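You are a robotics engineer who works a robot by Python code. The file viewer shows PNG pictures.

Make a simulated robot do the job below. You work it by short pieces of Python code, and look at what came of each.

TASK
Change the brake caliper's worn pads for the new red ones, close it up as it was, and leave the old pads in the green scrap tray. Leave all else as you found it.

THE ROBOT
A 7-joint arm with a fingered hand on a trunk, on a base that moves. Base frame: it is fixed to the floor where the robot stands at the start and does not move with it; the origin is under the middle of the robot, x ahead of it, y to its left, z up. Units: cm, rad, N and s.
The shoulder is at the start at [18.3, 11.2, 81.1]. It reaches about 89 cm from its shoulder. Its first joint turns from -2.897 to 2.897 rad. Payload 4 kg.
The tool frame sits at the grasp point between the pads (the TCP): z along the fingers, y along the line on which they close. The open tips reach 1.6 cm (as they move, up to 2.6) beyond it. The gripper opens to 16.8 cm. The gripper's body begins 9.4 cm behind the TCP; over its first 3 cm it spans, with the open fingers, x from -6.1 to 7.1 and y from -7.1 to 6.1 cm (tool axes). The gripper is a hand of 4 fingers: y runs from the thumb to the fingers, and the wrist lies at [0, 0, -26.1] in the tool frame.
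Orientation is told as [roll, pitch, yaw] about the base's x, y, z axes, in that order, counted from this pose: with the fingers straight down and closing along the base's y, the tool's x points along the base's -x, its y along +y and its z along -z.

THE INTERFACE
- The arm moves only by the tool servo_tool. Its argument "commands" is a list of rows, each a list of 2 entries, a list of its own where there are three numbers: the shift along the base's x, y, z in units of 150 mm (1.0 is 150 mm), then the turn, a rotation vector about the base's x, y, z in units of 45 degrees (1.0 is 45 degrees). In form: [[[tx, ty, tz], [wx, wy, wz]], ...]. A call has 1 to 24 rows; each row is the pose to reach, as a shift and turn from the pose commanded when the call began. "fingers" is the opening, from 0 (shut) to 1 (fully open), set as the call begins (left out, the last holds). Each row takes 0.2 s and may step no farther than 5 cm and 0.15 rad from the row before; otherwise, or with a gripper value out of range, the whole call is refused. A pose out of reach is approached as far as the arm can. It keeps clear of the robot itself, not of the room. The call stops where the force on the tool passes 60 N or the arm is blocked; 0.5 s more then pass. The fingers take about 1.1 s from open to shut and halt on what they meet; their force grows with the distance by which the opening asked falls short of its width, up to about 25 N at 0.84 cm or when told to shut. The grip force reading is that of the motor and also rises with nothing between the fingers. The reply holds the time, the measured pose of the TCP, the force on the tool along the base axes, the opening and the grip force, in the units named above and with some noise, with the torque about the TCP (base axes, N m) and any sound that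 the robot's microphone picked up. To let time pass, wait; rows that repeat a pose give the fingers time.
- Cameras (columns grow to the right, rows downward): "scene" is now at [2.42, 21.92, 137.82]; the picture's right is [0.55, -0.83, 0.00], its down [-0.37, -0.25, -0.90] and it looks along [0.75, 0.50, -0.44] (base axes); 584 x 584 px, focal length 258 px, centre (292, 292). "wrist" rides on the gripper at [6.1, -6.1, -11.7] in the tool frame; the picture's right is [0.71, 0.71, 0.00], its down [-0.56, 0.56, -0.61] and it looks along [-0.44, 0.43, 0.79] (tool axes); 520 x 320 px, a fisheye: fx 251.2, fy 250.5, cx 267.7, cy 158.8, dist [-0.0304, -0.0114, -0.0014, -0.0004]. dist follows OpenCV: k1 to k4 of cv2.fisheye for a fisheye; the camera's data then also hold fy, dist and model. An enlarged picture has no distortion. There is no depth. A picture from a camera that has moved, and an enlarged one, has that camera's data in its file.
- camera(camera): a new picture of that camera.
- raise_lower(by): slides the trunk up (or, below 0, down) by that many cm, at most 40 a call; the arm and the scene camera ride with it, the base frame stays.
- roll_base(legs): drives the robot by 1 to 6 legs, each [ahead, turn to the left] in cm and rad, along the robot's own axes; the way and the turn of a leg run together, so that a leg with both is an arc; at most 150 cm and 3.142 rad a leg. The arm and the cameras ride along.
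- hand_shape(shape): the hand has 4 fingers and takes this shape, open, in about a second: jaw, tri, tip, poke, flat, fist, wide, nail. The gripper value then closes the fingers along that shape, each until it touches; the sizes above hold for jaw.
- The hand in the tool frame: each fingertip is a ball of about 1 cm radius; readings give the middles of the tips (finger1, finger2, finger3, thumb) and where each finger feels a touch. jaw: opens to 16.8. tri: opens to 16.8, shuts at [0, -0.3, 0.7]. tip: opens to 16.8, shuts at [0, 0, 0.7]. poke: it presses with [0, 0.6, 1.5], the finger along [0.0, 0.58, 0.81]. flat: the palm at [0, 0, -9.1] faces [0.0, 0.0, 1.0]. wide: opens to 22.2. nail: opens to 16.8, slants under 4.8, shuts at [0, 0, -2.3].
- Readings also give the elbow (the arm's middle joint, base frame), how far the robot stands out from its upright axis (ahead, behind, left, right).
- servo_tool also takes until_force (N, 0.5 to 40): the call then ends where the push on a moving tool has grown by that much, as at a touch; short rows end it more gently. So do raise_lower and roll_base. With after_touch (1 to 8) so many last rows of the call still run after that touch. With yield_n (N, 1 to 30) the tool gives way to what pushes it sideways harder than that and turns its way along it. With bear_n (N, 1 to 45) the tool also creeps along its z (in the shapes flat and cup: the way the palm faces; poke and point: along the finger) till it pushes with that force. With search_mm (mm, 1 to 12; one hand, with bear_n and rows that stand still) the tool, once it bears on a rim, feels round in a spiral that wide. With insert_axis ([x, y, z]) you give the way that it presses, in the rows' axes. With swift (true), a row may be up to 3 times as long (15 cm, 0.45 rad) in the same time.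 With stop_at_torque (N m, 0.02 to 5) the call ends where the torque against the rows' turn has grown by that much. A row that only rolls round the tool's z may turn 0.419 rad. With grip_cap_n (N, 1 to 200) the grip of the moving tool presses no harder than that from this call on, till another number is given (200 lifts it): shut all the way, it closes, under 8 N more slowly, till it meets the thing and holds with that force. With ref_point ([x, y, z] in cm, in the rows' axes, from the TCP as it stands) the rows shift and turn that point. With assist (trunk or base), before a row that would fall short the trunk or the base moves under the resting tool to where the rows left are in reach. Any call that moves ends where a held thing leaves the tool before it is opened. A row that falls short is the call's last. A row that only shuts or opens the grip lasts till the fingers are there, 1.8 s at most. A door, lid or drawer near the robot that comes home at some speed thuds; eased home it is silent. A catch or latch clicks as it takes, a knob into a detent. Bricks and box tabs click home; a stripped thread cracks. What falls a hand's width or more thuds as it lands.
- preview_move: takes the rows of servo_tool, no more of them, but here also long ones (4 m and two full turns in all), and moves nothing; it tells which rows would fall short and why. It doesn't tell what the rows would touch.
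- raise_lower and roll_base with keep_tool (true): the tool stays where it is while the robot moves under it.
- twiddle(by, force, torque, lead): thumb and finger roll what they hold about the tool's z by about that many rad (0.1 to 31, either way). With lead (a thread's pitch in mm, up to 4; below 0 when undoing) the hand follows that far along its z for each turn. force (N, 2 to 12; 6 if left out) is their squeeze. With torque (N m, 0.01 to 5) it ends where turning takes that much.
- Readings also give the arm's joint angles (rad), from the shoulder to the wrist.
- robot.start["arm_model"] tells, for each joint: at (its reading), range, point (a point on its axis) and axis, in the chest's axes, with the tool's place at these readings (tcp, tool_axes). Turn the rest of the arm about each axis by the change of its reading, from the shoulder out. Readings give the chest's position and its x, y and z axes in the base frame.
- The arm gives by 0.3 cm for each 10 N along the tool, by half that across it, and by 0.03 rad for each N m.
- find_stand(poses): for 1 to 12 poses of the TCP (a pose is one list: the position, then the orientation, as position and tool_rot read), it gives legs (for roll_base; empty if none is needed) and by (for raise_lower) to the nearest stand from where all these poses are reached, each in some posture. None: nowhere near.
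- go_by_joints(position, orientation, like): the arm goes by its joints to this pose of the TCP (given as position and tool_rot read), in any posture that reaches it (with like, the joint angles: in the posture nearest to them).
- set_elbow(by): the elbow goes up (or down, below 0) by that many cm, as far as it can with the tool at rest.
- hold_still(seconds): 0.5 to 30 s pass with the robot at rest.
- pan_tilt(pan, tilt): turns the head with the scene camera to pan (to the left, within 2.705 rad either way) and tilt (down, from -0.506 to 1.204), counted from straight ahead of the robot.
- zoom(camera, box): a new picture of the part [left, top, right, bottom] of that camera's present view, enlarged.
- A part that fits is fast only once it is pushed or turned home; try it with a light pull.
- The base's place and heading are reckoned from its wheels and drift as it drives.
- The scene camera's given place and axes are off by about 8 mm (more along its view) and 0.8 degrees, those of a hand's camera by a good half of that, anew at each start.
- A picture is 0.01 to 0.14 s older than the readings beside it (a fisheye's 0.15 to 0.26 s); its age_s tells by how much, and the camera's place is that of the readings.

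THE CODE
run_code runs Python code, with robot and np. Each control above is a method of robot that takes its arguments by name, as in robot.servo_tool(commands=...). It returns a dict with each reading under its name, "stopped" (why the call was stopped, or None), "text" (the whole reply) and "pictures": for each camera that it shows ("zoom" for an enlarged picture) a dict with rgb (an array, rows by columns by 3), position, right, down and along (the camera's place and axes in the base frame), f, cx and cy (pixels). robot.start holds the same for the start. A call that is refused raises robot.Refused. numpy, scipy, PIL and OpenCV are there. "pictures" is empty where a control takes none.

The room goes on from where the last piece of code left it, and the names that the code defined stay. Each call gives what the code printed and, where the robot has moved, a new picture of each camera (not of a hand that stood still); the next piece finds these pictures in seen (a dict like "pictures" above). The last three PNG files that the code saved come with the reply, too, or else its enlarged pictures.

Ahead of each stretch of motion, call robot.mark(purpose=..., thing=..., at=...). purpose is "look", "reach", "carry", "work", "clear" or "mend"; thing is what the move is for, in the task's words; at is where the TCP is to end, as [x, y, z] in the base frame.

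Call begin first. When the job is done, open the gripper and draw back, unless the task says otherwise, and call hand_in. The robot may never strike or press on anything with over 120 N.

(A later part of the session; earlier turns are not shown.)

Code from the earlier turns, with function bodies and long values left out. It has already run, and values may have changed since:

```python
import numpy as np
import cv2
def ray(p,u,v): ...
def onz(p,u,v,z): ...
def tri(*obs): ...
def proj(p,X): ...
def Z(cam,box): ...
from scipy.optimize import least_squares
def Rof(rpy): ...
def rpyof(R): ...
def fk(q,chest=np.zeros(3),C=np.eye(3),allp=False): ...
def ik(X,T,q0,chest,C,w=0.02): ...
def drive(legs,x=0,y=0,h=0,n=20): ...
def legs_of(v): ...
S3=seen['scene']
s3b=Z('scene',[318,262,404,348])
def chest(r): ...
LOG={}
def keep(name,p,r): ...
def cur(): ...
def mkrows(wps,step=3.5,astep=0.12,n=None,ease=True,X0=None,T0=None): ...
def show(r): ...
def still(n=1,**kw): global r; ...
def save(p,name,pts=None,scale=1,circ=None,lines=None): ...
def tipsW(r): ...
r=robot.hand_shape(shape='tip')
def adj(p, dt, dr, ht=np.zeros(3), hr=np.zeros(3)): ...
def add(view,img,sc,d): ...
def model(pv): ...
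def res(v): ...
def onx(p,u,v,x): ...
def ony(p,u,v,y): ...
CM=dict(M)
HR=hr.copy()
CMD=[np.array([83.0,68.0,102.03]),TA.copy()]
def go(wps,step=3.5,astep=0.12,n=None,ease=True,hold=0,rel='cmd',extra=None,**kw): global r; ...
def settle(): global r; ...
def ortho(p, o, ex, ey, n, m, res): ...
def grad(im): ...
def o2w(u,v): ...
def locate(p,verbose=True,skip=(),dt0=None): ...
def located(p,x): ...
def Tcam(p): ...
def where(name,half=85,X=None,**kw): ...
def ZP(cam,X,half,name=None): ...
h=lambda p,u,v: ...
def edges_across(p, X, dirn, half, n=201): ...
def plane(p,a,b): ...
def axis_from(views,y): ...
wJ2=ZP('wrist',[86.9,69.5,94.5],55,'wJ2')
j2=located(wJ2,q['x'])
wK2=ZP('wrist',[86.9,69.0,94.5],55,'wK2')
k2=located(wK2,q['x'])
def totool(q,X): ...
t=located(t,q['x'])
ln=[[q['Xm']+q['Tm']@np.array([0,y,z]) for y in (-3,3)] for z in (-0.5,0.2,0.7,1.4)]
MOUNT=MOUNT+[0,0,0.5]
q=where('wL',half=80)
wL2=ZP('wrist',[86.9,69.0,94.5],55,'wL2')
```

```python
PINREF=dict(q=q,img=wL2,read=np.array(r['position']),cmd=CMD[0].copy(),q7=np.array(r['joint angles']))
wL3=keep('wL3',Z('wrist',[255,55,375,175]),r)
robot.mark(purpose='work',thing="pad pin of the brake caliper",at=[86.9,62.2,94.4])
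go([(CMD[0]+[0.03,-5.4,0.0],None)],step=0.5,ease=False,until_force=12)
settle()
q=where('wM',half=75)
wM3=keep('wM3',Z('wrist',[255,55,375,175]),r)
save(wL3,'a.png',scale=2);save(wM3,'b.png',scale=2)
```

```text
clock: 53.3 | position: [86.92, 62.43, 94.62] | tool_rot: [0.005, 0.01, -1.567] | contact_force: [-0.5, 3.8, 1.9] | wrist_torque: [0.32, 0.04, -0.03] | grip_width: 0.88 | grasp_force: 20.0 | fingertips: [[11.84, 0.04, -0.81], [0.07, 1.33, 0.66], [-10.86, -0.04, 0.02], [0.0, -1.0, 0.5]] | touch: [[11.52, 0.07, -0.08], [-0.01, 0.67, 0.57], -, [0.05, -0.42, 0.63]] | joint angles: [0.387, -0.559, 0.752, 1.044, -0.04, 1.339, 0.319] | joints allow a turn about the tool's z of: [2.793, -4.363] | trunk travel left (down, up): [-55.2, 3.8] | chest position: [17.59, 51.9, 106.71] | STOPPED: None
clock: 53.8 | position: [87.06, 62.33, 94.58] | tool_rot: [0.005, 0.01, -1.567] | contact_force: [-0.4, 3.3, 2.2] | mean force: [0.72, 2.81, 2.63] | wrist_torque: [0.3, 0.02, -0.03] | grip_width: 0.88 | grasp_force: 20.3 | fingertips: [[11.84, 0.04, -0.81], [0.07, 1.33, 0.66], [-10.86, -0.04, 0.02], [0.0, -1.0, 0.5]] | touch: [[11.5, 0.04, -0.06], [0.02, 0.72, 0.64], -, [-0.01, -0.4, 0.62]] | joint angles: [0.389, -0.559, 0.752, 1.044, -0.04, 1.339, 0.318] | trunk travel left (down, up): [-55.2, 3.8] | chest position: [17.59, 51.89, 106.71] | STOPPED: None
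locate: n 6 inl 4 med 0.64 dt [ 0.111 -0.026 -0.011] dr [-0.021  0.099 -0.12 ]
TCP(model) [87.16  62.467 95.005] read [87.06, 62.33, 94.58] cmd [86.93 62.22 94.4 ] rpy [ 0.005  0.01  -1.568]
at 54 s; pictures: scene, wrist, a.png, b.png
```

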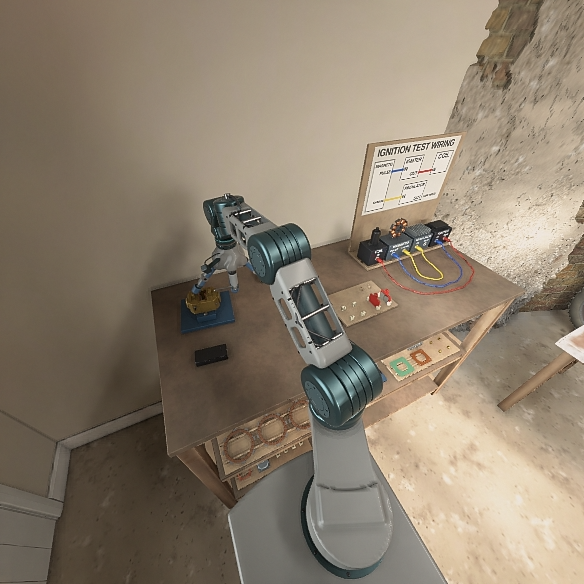

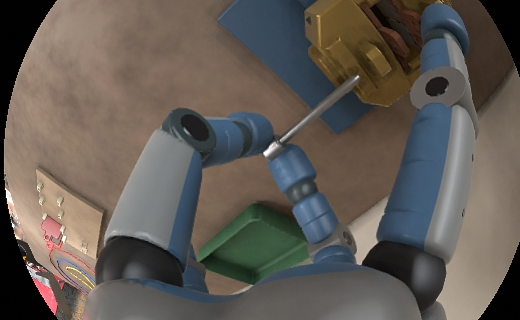

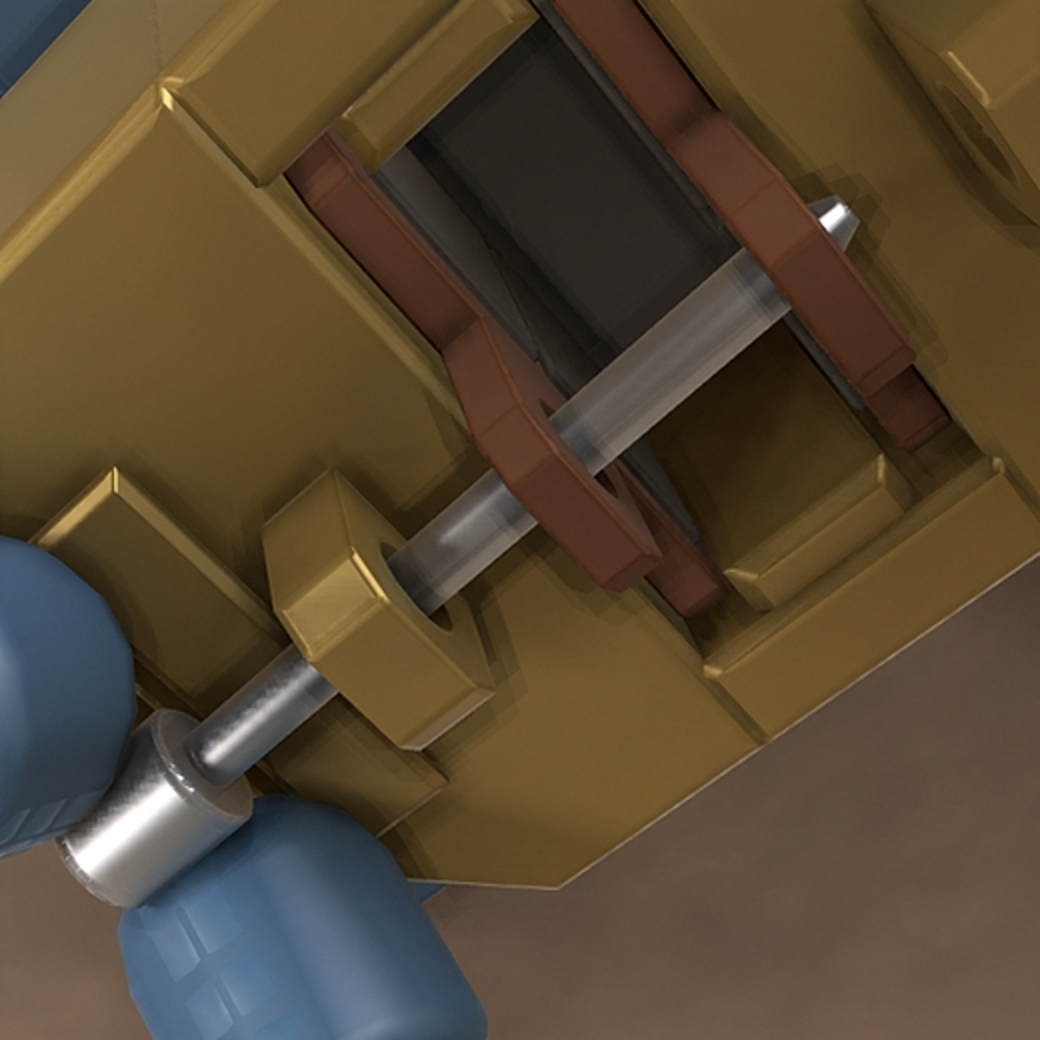

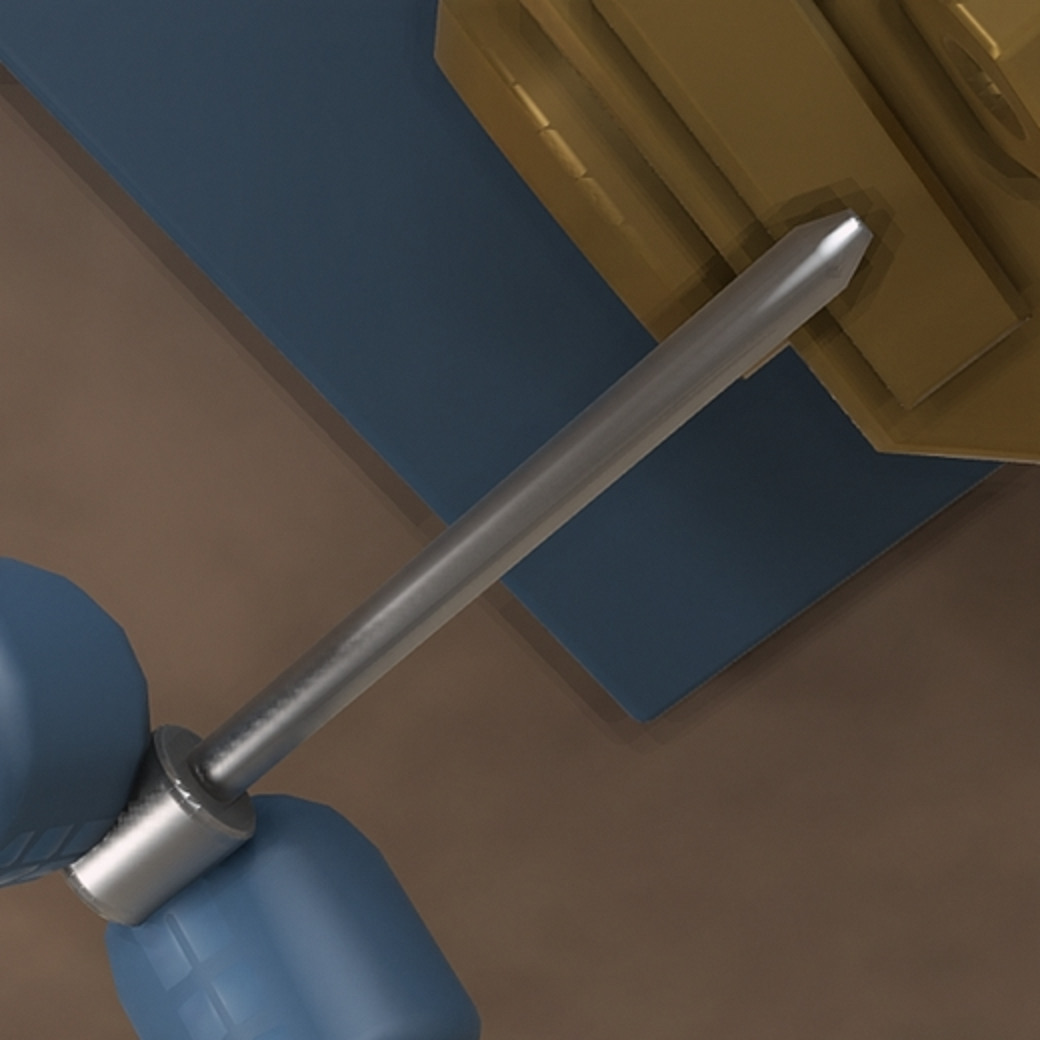

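```python
# scene camera correction from caliper points seen in sF
so=[(LOG['sF'],k,np.array(uv)/2) for k,uv in dict(FL=(334,860),LF=(243,803),sL=(503,826),sR=(706,787),LB=(233,590),BL=(323,505),bolt=(679,1075),nip=(421,985),FLb=(414,1081),LFb=(317,1028)).items()]
so+=[(LOG['sB'],k,np.array(uv)/2) for k,uv in dict(pFL=(376,1105),pFR=(1155,937),pBR=(1076,513),pBL=(378,647),bolt=(740,850),FL=(533,718),FR=(856,657)).items()]
f=lambda y:np.r_[np.concatenate([(proj(adj(p,y[:3],y[3:]),CM[k])[0]-uv)*2000/p['f'] for p,k,uv in so]),y[:3]/0.8,y[3:]/0.012]
s=least_squares(f,np.zeros(6),loss='soft_l1');SC=s.x;print(SC,np.abs(s.fun[:-6]).mean())
sb=adj(s3b,SC[:3],SC[3:])
for n,(uv,z) in dict(FL=((194,431),86.1),FR=((542,293),86.1),BL=((35,241),86.1),BR=((361,126),86.1),forkL=((297,177),87.2),forkR=((349,158),87.2),earL=((394,227),90.7),earR=((467,198),90.7),ign=((334,55),85.3)).items(): print(n,onz(sb,*uv,z))
robot.mark(purpose='carry',thing="pad pin of the brake caliper",at=[82,9,88.0])
TB=Rof([0,0,-np.pi/2+0.15])
go([(CMD[0]+[0,-0.3,3.2],None),([84,45,100],None),([80.5,14,97.5],TB)],step=4.0)
settle()
wN=keep('wN',Z('wrist',[170,0,430,260]),r);save(wN,'a.png',scale=2)
sN=ZP('scene',[78,14,88],60,'sN');save(sN,'b.png',scale=2)
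```

```text
[ 1.279 -1.083 -0.184 -0.012  0.005  0.006] 0.5988601965835251
FL [66.854 29.261 86.1  ]
FR [70.145  7.341 86.1  ]
BL [81.442 31.677 86.1  ]
BR [85.002  9.643 86.1  ]
forkL [81.032 16.219 87.2  ]
forkR [81.637 12.612 87.2  ]
earL [72.914 15.818 90.7  ]
earR [73.77  10.994 90.7  ]
ign [92.311  7.143 85.3  ]
clock: 57.6 | position: [80.78, 13.98, 97.49] | tool_rot: [-0.002, -0.007, -1.425] | contact_force: [-0.6, -0.2, 0.1] | wrist_torque: [0.0, 0.0, 0.01] | grip_width: 0.83 | grasp_force: 9.1 | fingertips: [[9.78, 0.04, 0.49], [-0.01, 1.25, 0.5], [-10.86, -0.04, 0.02], [0.05, -1.07, 0.63]] | touch: [-, [0.04, 0.59, 0.62], -, [-0.05, -0.5, 0.57]] | joint angles: [0.812, -0.131, 1.025, 0.456, -0.07, 1.66, -0.644] | joints allow a turn about the tool's z of: [3.665, -2.269] | trunk travel left (down, up): [-55.2, 3.8] | chest position: [17.61, 51.94, 106.83] | STOPPED: None
clock: 58.1 | position: [80.82, 14.01, 97.48] | tool_rot: [-0.002, -0.007, -1.425] | contact_force: [-0.8, 0.1, 0.0] | mean force: [0.27, 0.03, 0.0] | wrist_torque: [-0.02, 0.03, -0.02] | grip_width: 0.84 | grasp_force: 8.6 | fingertips: [[9.78, 0.04, 0.49], [-0.01, 1.26, 0.57], [-10.86, -0.04, 0.02], [-0.05, -1.21, 0.52]] | touch: [-, [-0.01, 0.62, 0.57], -, [-0.03, -0.58, 0.57]] | joint angles: [0.812, -0.133, 1.023, 0.457, -0.068, 1.658, -0.644] | trunk travel left (down, up): [-55.2, 3.8] | chest position: [17.63, 51.94, 106.83] | STOPPED: None
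at 58 s; pictures: scene, wrist, a.png, b.png
```

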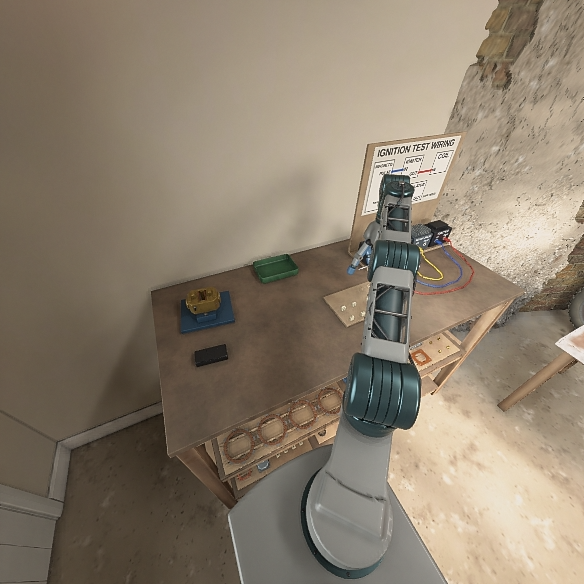

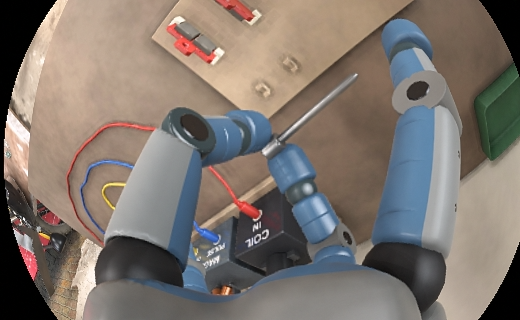

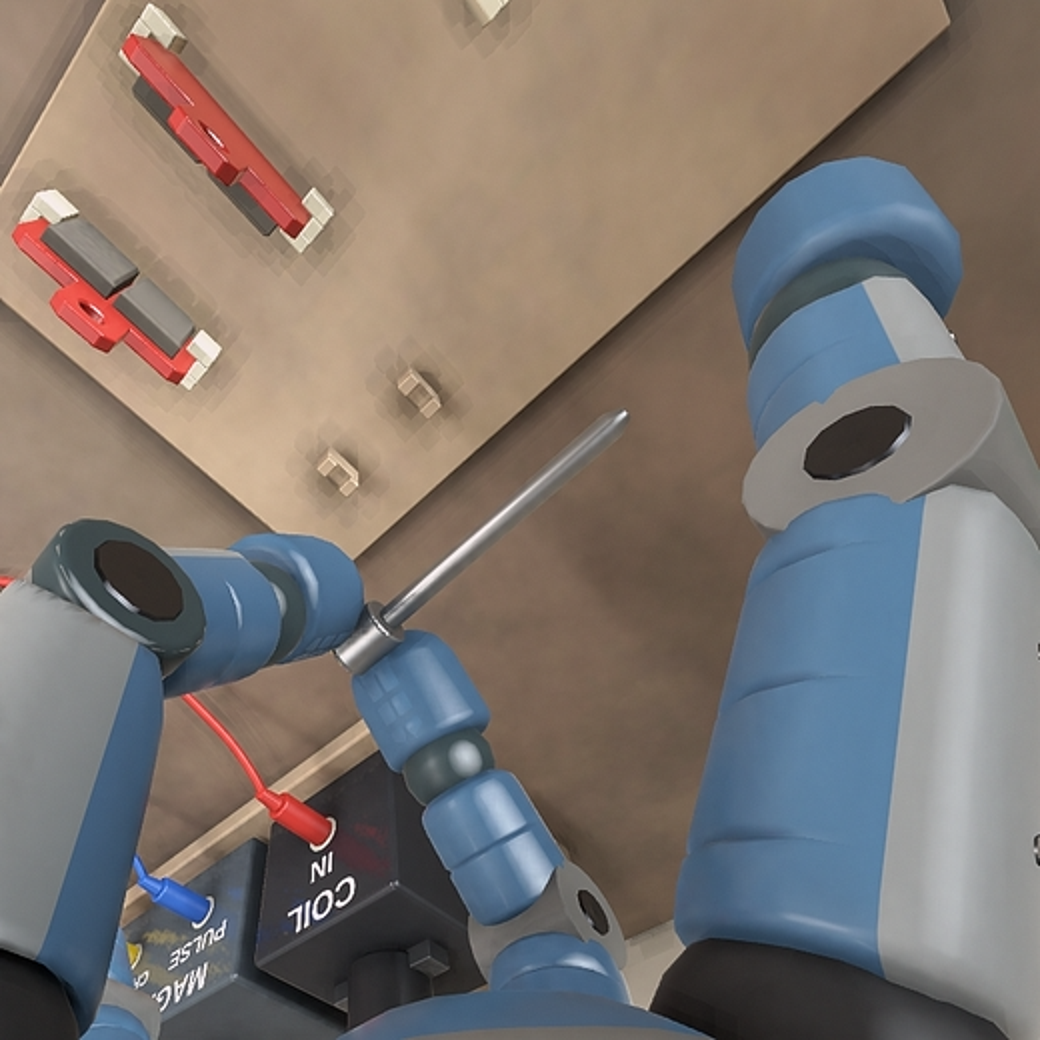

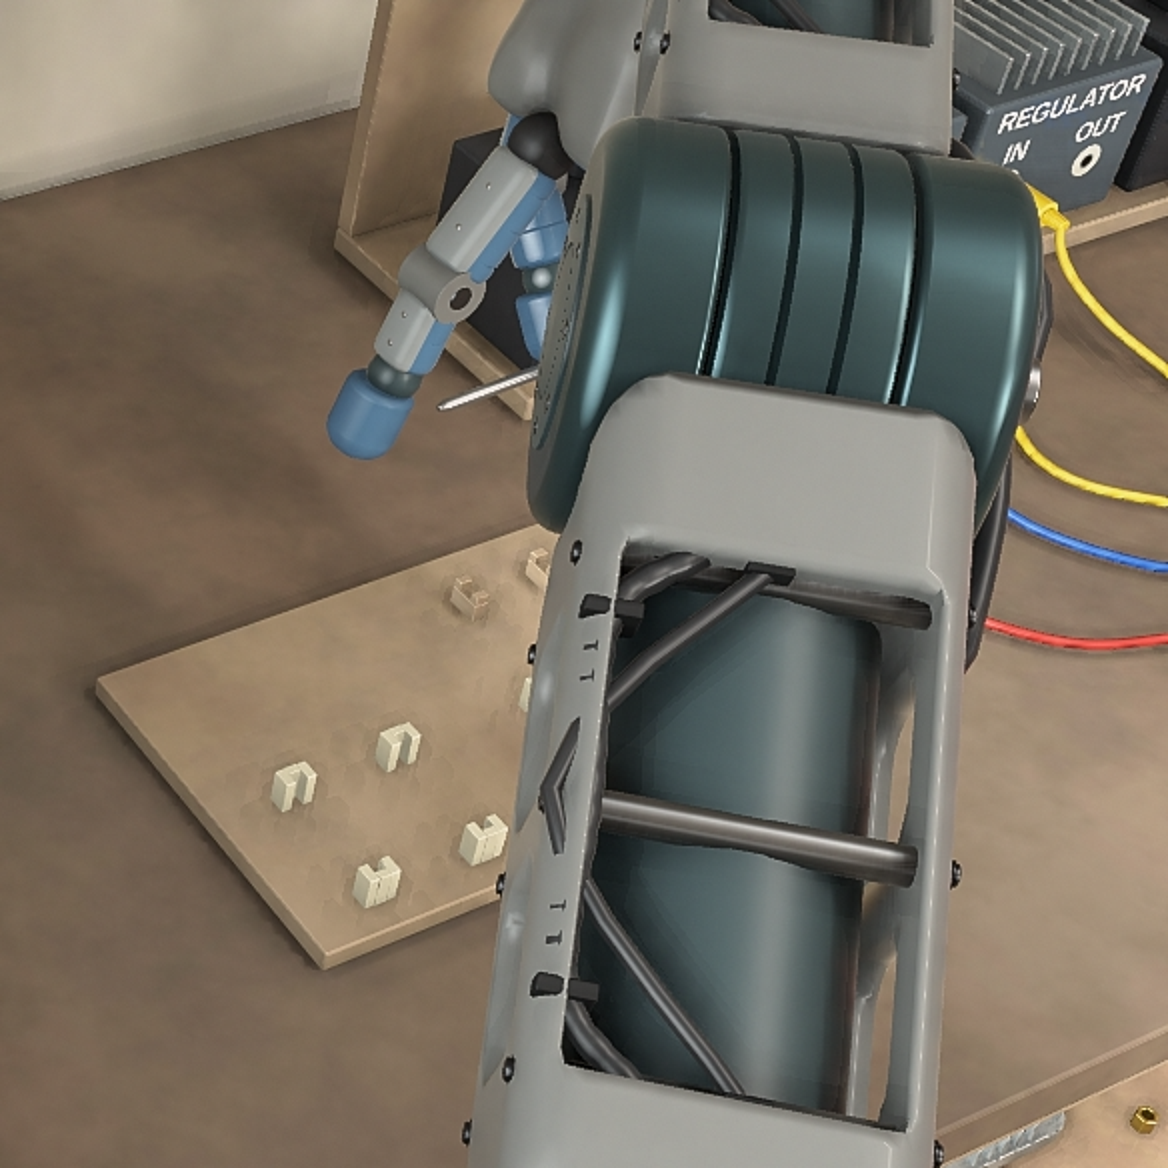

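```python
def hand(p,dt=np.zeros(3)):
    q=adj(p,dt,np.zeros(3),hr=HR);q['Tm']=Tcam(p);q['Xm']=q['position']-q['Tm']@MOUNT;return q
wN1=keep('wN1',Z('wrist',[245,48,310,113]),r)
wN2=keep('wN2',Z('wrist',[155,0,275,85]),r)
wN3=keep('wN3',Z('wrist',[255,55,375,175]),r)
for k in ('wN1','wN2','wN3'): save(LOG[k],k+'.png',scale=2)
qN=hand(wN1);print(qN['Xm'],r['position'],CMD[0])
```

```text
[80.826 14.165 97.895] [80.82, 14.01, 97.48] [80.5 14.  97.5]
at 58 s; pictures: wN1.png, wN2.png, wN3.png
```

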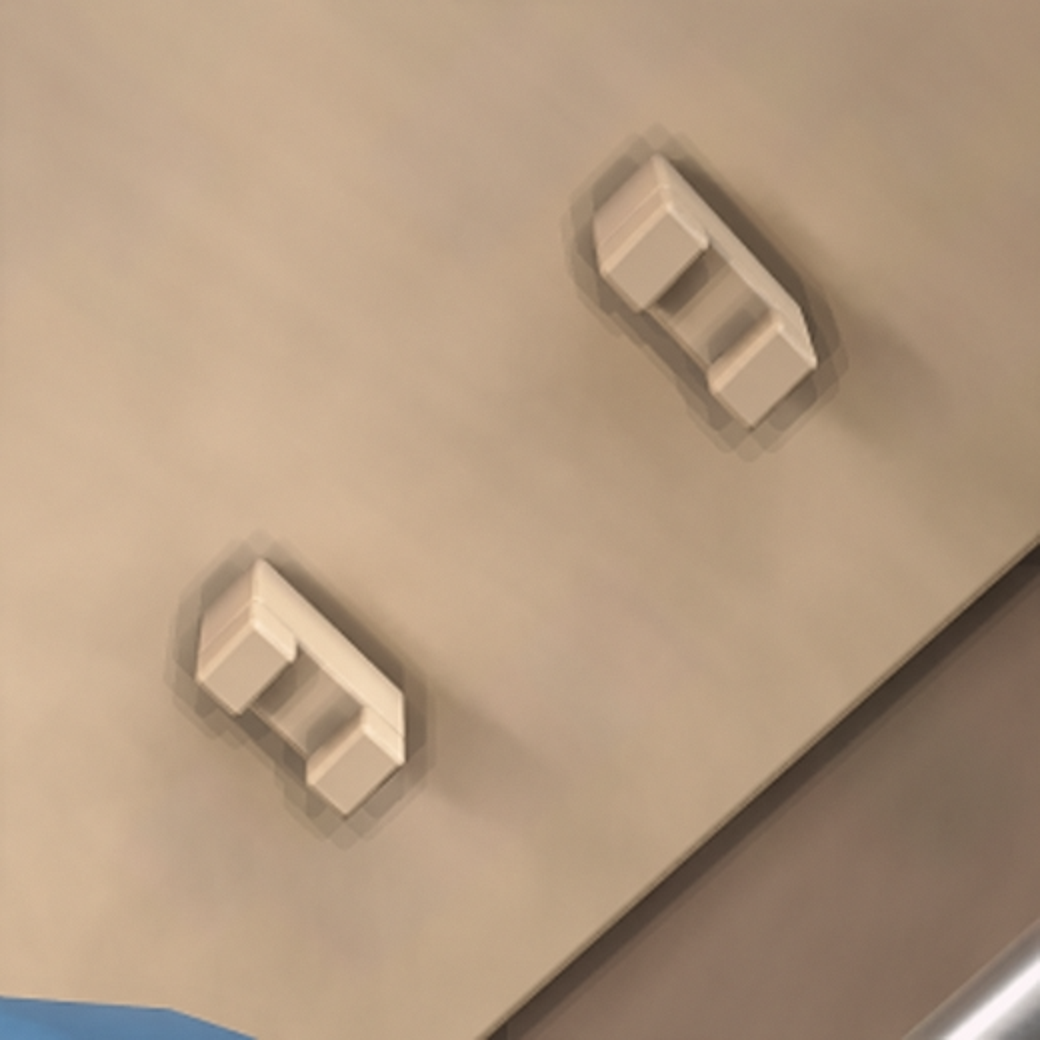

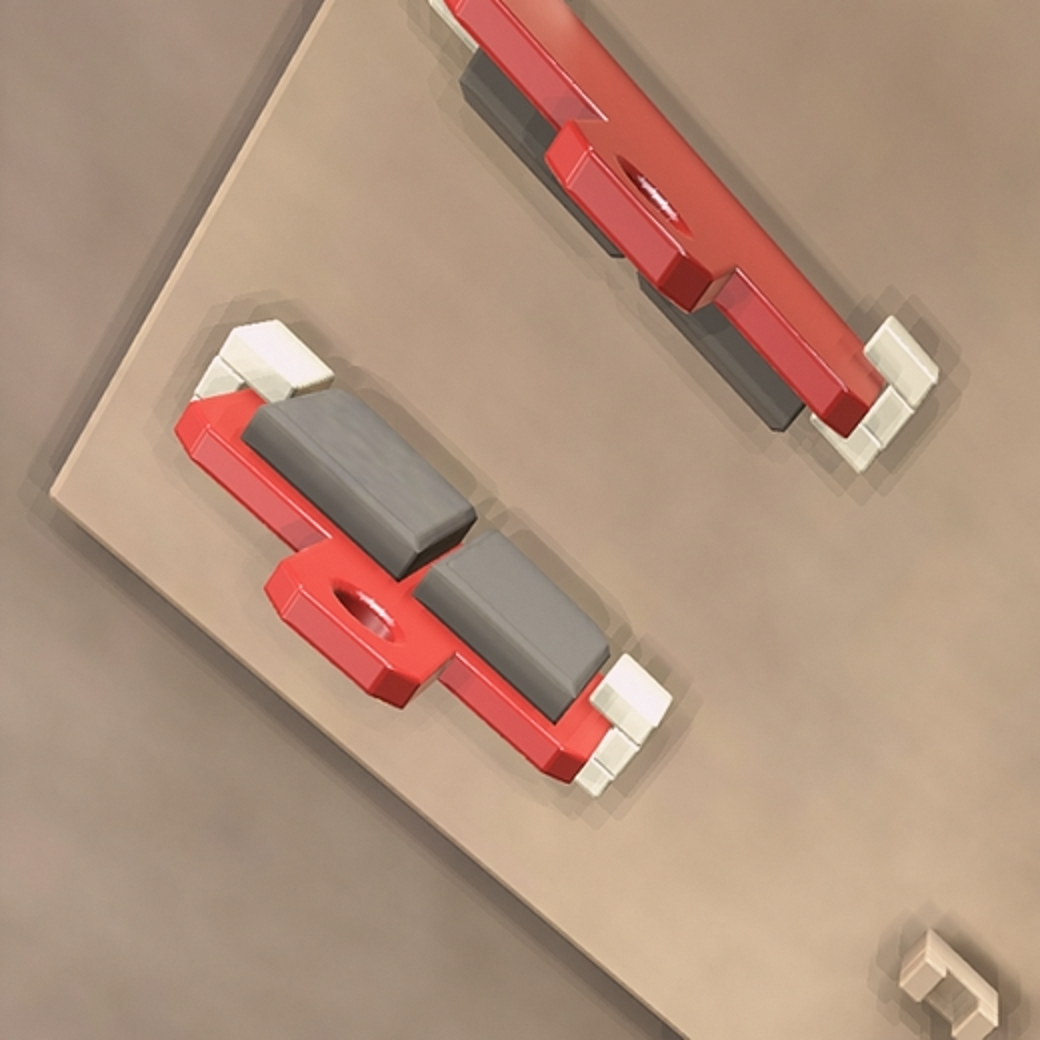

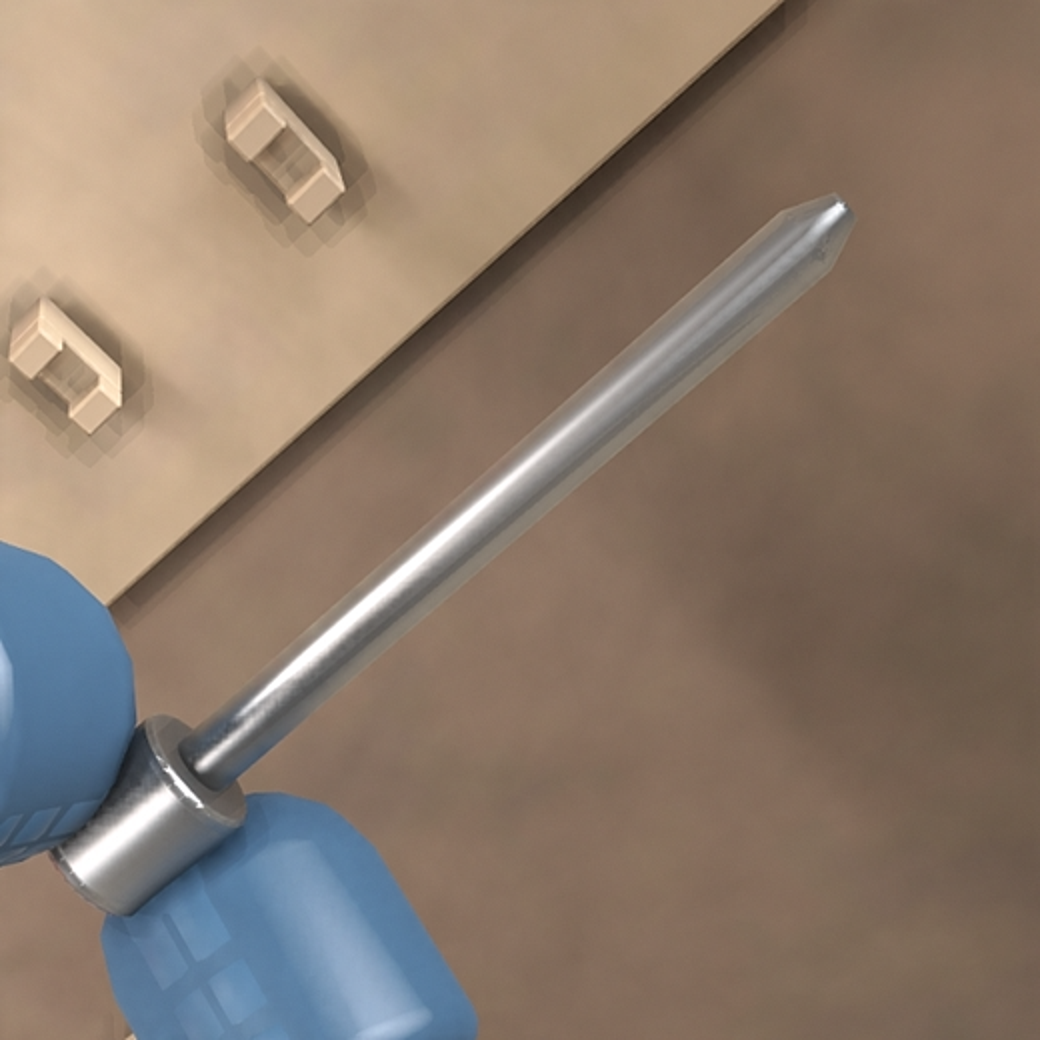

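```python
n1=hand(wN1);n2=hand(wN2);n3=hand(wN3);n0=hand(wN)
sn=adj(sN,SC[:3],SC[3:])
print('BL',*tri(h(n0,948,22),h(sn,97,683)));print('BL',*tri(h(n0,948,22),(sb,35,241)))
print('FR',*tri(h(n2,55,493),(sb,542,293)))
print('forkL',*tri(h(n1,708,312),h(sn,469,588)));print('forkR',*tri(h(n1,301,712),(sb,349,156)))
print('pin tip',*tri(h(n3,845,205),h(sn,439,408)))
for z in (87.2,87.5,87.8):
    a=[onz(n1,u/2,v/2,z) for u,v in [(655,255),(762,372),(246,663),(356,764)]]
    print(z,(a[0]+a[1])/2,(a[2]+a[3])/2,'sep',np.linalg.norm(a[0]+a[1]-a[2]-a[3])/2,'w',np.linalg.norm(a[0]-a[1]),'yaw',np.arctan2(-(a[0]+a[1]-a[2]-a[3])[0],(a[0]+a[1]-a[2]-a[3])[1]))
print('gap',np.linalg.norm(onz(n1,709/2,243/2,87.5)-onz(n1,777/2,318/2,87.5)))
e=[onz(n0,u/2,v/2,86.2) for u,v in [(948,22),(365,555)]];d=e[0]-e[1];print('board yaw',np.arctan2(-d[0],d[1]),e)
def toolpt(q,u,v,y=None,z=None):
    o,d=ray(q,u/2,v/2);ot=totool(q,o);dt=d@q['Tm']
    return ot+dt*((y-ot[1])/dt[1] if y is not None else (z-ot[2])/dt[2])
for p,uvs in ((n3,[(845,205),(200,768)]),(hand(wL3),[(848,210),(205,760)])):
    print([toolpt(p,*uv,y=0.0) for uv in uvs])
```

```text
BL [80.771 31.846 86.55 ] [0.15, 0.15]
BL [80.795 31.86  86.566] [0.18, 0.18]
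FR [69.547  8.364 86.882] [0.3, 0.3]
forkL [79.876 17.163 88.51 ] [0.06, 0.06]
forkR [80.215 13.858 88.877] [0.03, 0.03]
pin tip [79.293 20.684 98.273] [0.2, 0.2]
87.2 [80.225 16.981 87.2  ] [80.771 13.427 87.2  ] sep 3.595324070808278 w 0.9833904106086164 yaw 0.15269932553503668
87.5 [80.138 17.012 87.5  ] [80.677 13.507 87.5  ] sep 3.5464524250791225 w 0.9700230738083224 yaw 0.15269932553503335
87.8 [80.051 17.044 87.8  ] [80.583 13.587 87.8  ] sep 3.4975807793499634 w 0.956655737008028 yaw 0.15269932553503424
gap 0.6157885356790509
board yaw 0.16712946015546493 [array([80.743, 31.931, 86.2  ]), array([84.081, 12.146, 86.2  ])]
[array([6.666, 0.   , 1.173]), array([0.887, 0.   , 0.703])]
[array([6.658, 0.   , 1.088]), array([0.942, 0.   , 0.755])]
at 58 s; pictures: none, as the robot has not moved
```

```python
u,v=(np.array([470,400])/2-[sN['cx'],sN['cy']])/sN['f']*S3['f']+292
sP=keep('sP',Z('scene',[u-17,v-17,u+17,v+17]),r);save(sP,'a.png',scale=2)
from scipy.ndimage import map_coordinates
def edge_fit(p,a,b,half,n=40,sc=2,dbg=None):
    # a,b: rough points on an edge (in sc-scaled px); returns refined end points
    g=cv2.GaussianBlur(p['rgb'].astype(np.float32),(0,0),0.7)
    a=np.array(a,float)/sc;b=np.array(b,float)/sc;d=(b-a)/np.linalg.norm(b-a);nr=np.array([-d[1],d[0]]);ts=np.arange(-half,half+.01,0.1);S=np.linspace(0,1,n);off=[]
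    for s_ in S:
        P_=a+(b-a)*s_+ts[:,None]*nr-0.5
        pr=np.stack([map_coordinates(g[...,c],[P_[:,1],P_[:,0]],order=3) for c in range(3)],1)
        pr=np.c_[pr*0.4,(pr[:,0]-pr[:,2])*2]
        off.append(ts[np.linalg.norm(np.gradient(pr,axis=0),axis=1).argmax()])
    off=np.array(off);c=least_squares(lambda c:c[0]+c[1]*S-off,[np.median(off),0],loss='cauchy',f_scale=0.3)
    return tuple((a+nr*c.x[0])*sc),tuple((b+nr*(c.x[0]+c.x[1]))*sc),np.median(abs(c.fun))
E1=edge_fit(wN3,(215,712),(760,228),4);E2=edge_fit(wN3,(265,758),(810,287),4);print(E1,E2)
```

```text
((np.float64(214.1299414121166), np.float64(711.0202852677759)), (np.float64(760.6186888168487), np.float64(228.69666406029452)), np.float64(0.0506030713717493)) ((np.float64(263.0440719926233), np.float64(755.7367712016554)), (np.float64(810.7942884708337), np.float64(287.9190811392874)), np.float64(0.047054817788305))
at 58 s; pictures: a.png
```

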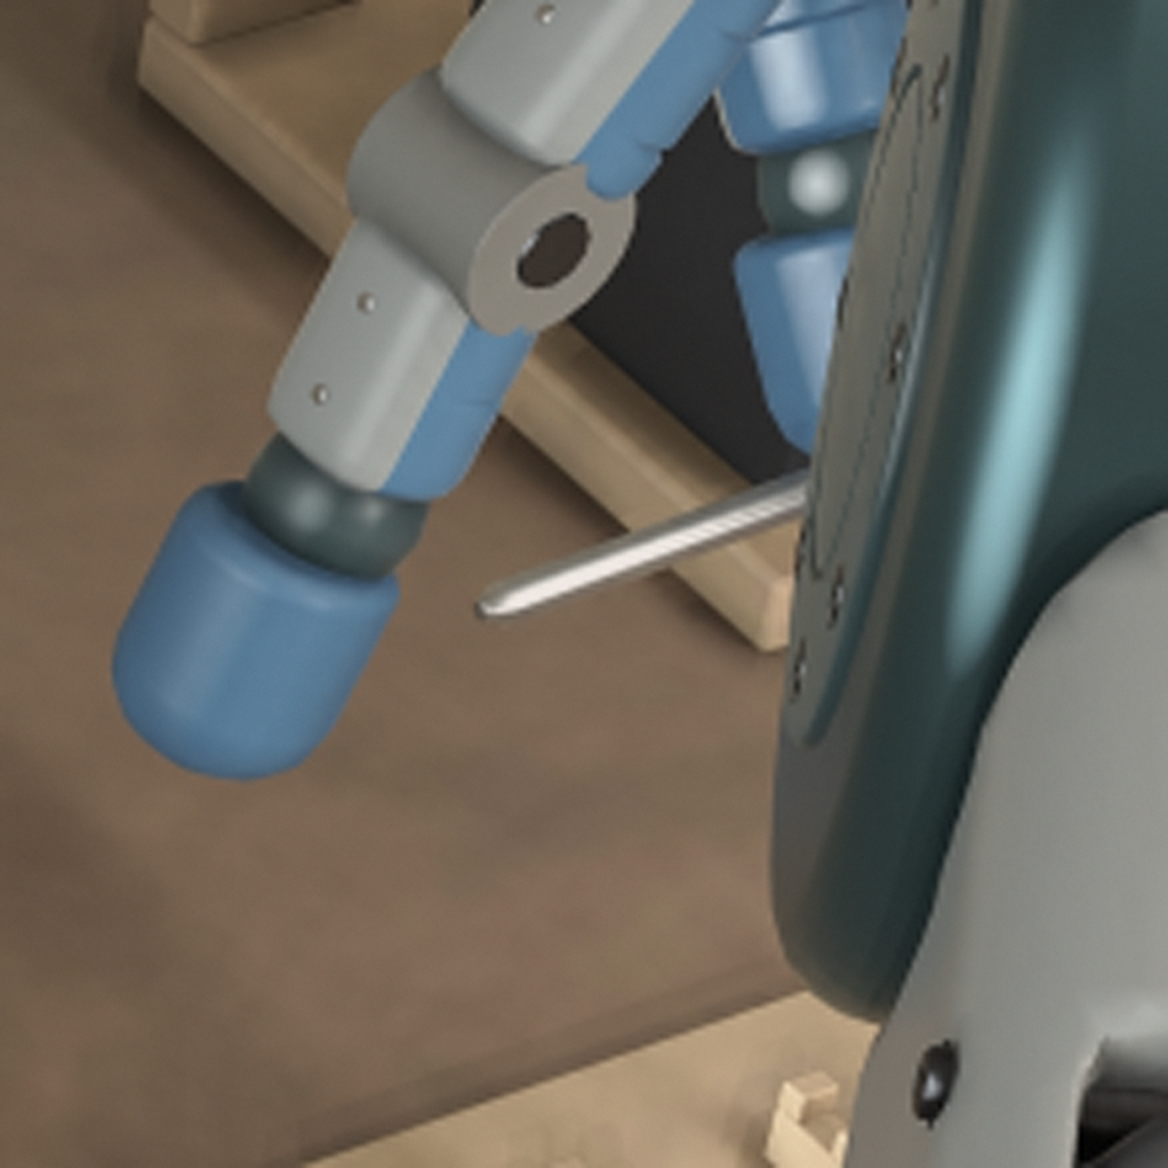

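```python
def cyl(q,E1,E2,rad=0.25):
    o,n1_=plane(q,E1[0],E1[1]);_,n2_=plane(q,E2[0],E2[1])
    _,m1=ray(q,*(np.array(E2[0])/2));_,m2=ray(q,*(np.array(E1[0])/2))
    if n1_@m1<0:n1_=-n1_
    if n2_@m2<0:n2_=-n2_
    d=np.cross(n1_,n2_);d/=np.linalg.norm(d)
    X=o+np.linalg.solve(np.array([n1_,n2_,d]),[rad,rad,0]);return X,d,n1_-n2_
X,d,nm=cyl(n3,E1,E2);Xt=totool(n3,X);dt=d@n3['Tm'];dt*=np.sign(dt[0]);print('dir tool',dt,[Xt+dt*(x-Xt[0])/dt[0] for x in (0,6.6)])
sp=adj(sP,SC[:3],SC[3:])
e1=edge_fit(sP,(520,580),(795,476),4);e2=edge_fit(sP,(530,610),(795,515),4);print(e1,e2)
_,a=plane(sp,e1[0],e1[1]);_,b=plane(sp,e2[0],e2[1]);d2=np.cross(a+b,nm);d2/=np.linalg.norm(d2);print(d2@n3['Tm'])
```

```text
dir tool [ 0.999 -0.035  0.005] [array([0.   , 0.071, 0.793]), array([ 6.6  , -0.158,  0.828])]
((np.float64(522.8452795336293), np.float64(587.5235756898853)), (np.float64(797.7631285762989), np.float64(483.30634960079016)), np.float64(0.04369440996288532)) ((np.float64(528.4369472130827), np.float64(605.6399053838622)), (np.float64(792.3756056969289), np.float64(507.67932115459104)), np.float64(0.11935701852063474))
[-0.999  0.013 -0.049]
at 58 s; pictures: none, as the robot has not moved
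```

```python
def toolx(q,u,v,x):
    o,d=ray(q,u/2,v/2);ot=totool(q,o);dt=d@q['Tm'];return ot+dt*(x-ot[0])/dt[0]
for x in (1.0,1.25,1.5): print(x,'thumb disc',toolx(n0,138,580,x),'rim',toolx(n0,95,520,x),toolx(n0,200,610,x),'f2 disc',toolx(n0,592,910,x))
for n,a in dict(earRtop=(h(n2,335,640),(sb,467,183)),earLtop=(h(n2,620,222),(sb,394,210)),holeR=(h(n2,368,612),(sb,466,199)),shR=(h(n2,552,752),(sb,434,187)),shRf=(h(n2,203,446),(sb,492,237))).items(): print(n,*tri(*a))
for z in (90.8,91.3,91.8):
    print(z,'earR',onz(n2,287/2,603/2,z),onz(n2,383/2,681/2,z),'earL',onz(n2,570/2,172/2,z),onz(n2,672/2,270/2,z))
for z in (89.4,89.9,90.4):
    print(z,'shoulders R',onz(n2,200/2,443/2,z),onz(n2,551/2,752/2,z))
```

```text
1.0 thumb disc [ 1.    -4.933 -3.783] rim [ 1.    -5.727 -3.264] [ 1.    -4.031 -3.477] f2 disc [ 1.     5.292 -3.663]
1.25 thumb disc [ 1.25  -4.996 -4.161] rim [ 1.25  -5.751 -3.668] [ 1.25  -4.139 -3.871] f2 disc [ 1.25   4.72  -4.048]
1.5 thumb disc [ 1.5   -5.059 -4.539] rim [ 1.5   -5.774 -4.072] [ 1.5   -4.246 -4.265] f2 disc [ 1.5    4.149 -4.432]
earRtop [72.911 12.369 92.829] [0.16, 0.16]
earLtop [72.311 16.701 92.675] [0.0, 0.0]
holeR [72.834 12.274 91.75 ] [0.26, 0.26]
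shR [74.864 12.559 90.91 ] [0.18, 0.18]
shRf [70.867 11.693 90.687] [0.28, 0.28]
90.8 earR [72.362 11.571 90.8  ] [73.423 11.785 90.8  ] earL [71.626 16.304 90.8  ] [72.671 16.542 90.8  ]
91.3 earR [72.402 11.78  91.3  ] [73.434 11.989 91.3  ] earL [71.685 16.385 91.3  ] [72.703 16.616 91.3  ]
91.8 earR [72.442 11.989 91.8  ] [73.445 12.192 91.8  ] earL [71.745 16.466 91.8  ] [72.734 16.691 91.8  ]
89.4 shoulders R [70.758 11.455 89.4  ] [75.029 12.172 89.4  ]
89.9 shoulders R [70.835 11.652 89.9  ] [74.999 12.352 89.9  ]
90.4 shoulders R [70.912 11.85  90.4  ] [74.969 12.531 90.4  ]
at 58 s; pictures: none, as the robot has not moved
```

```python
TP=Rof([0,0.0,-np.pi/2+0.128])
nudge(qN,[80.84,12.2,90.2],TP,step=2.0)
settle()
wO3=keep('wO3',Z('wrist',[255,55,375,175]),r)
wO2=keep('wO2',Z('wrist',[130,0,290,120]),r)
save(wO3,'a.png',scale=2);save(wO2,'b.png',scale=2)
o3=hand(wO3);o2=hand(wO2);print(o3['Xm'],rpyof(o3['Tm']))
```

```text
Traceback (most recent call last):
  File "code43", line 3, in <module>
    nudge(qN,[80.84,12.2,90.2],TP,step=2.0)
    ^^^^^
NameError: name 'nudge' is not defined
at 58 s; pictures: none, as the robot has not moved
```

```python
def nudge(q,X,T=None,**kw):
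    d=np.array(X)-q['Xm'];Tn=None if T is None else T@q['Tm'].T@CMD[1]
    return go([(CMD[0]+d,Tn)],**kw)
nudge(qN,[80.84,12.2,90.2],TP,step=2.0)
settle()
wO3=keep('wO3',Z('wrist',[255,55,375,175]),r)
wO2=keep('wO2',Z('wrist',[130,0,290,120]),r)
save(wO3,'a.png',scale=2);save(wO2,'b.png',scale=2)
o3=hand(wO3);o2=hand(wO2);print(o3['Xm'],rpyof(o3['Tm']))
```

```text
clock: 59.8 | position: [80.62, 12.16, 89.9] | tool_rot: [0.001, 0.006, -1.442] | contact_force: [-0.7, 1.0, -0.8] | wrist_torque: [0.01, -0.02, -0.01] | grip_width: 0.83 | grasp_force: 9.2 | fingertips: [[9.78, 0.04, 0.49], [-0.01, 1.26, 0.57], [-10.86, -0.04, 0.02], [-0.05, -1.21, 0.52]] | touch: [-, [0.0, 0.66, 0.61], -, [0.03, -0.47, 0.56]] | joint angles: [0.805, -0.094, 1.058, 0.651, -0.014, 1.436, -0.712] | joints allow a turn about the tool's z of: [4.189, -2.793] | trunk travel left (down, up): [-55.2, 3.8] | chest position: [17.68, 51.92, 106.73] | STOPPED: None
clock: 60.3 | position: [80.63, 12.16, 89.91] | tool_rot: [0.001, 0.004, -1.442] | contact_force: [-0.2, 0.5, 0.0] | mean force: [-0.08, -0.03, -0.24] | wrist_torque: [-0.05, -0.01, 0.03] | grip_width: 0.83 | grasp_force: 8.8 | fingertips: [[9.78, 0.04, 0.49], [-0.01, 1.26, 0.57], [-10.86, -0.04, 0.02], [-0.05, -1.21, 0.52]] | touch: [-, [-0.03, 0.61, 0.62], -, [0.06, -0.47, 0.62]] | joint angles: [0.805, -0.096, 1.058, 0.653, -0.014, 1.436, -0.712] | trunk travel left (down, up): [-55.2, 3.8] | chest position: [17.69, 51.91, 106.73] | STOPPED: None
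[80.739 12.213 90.279] [-0.002  0.004 -1.444]
at 60 s; pictures: scene, wrist, a.png, b.png
```

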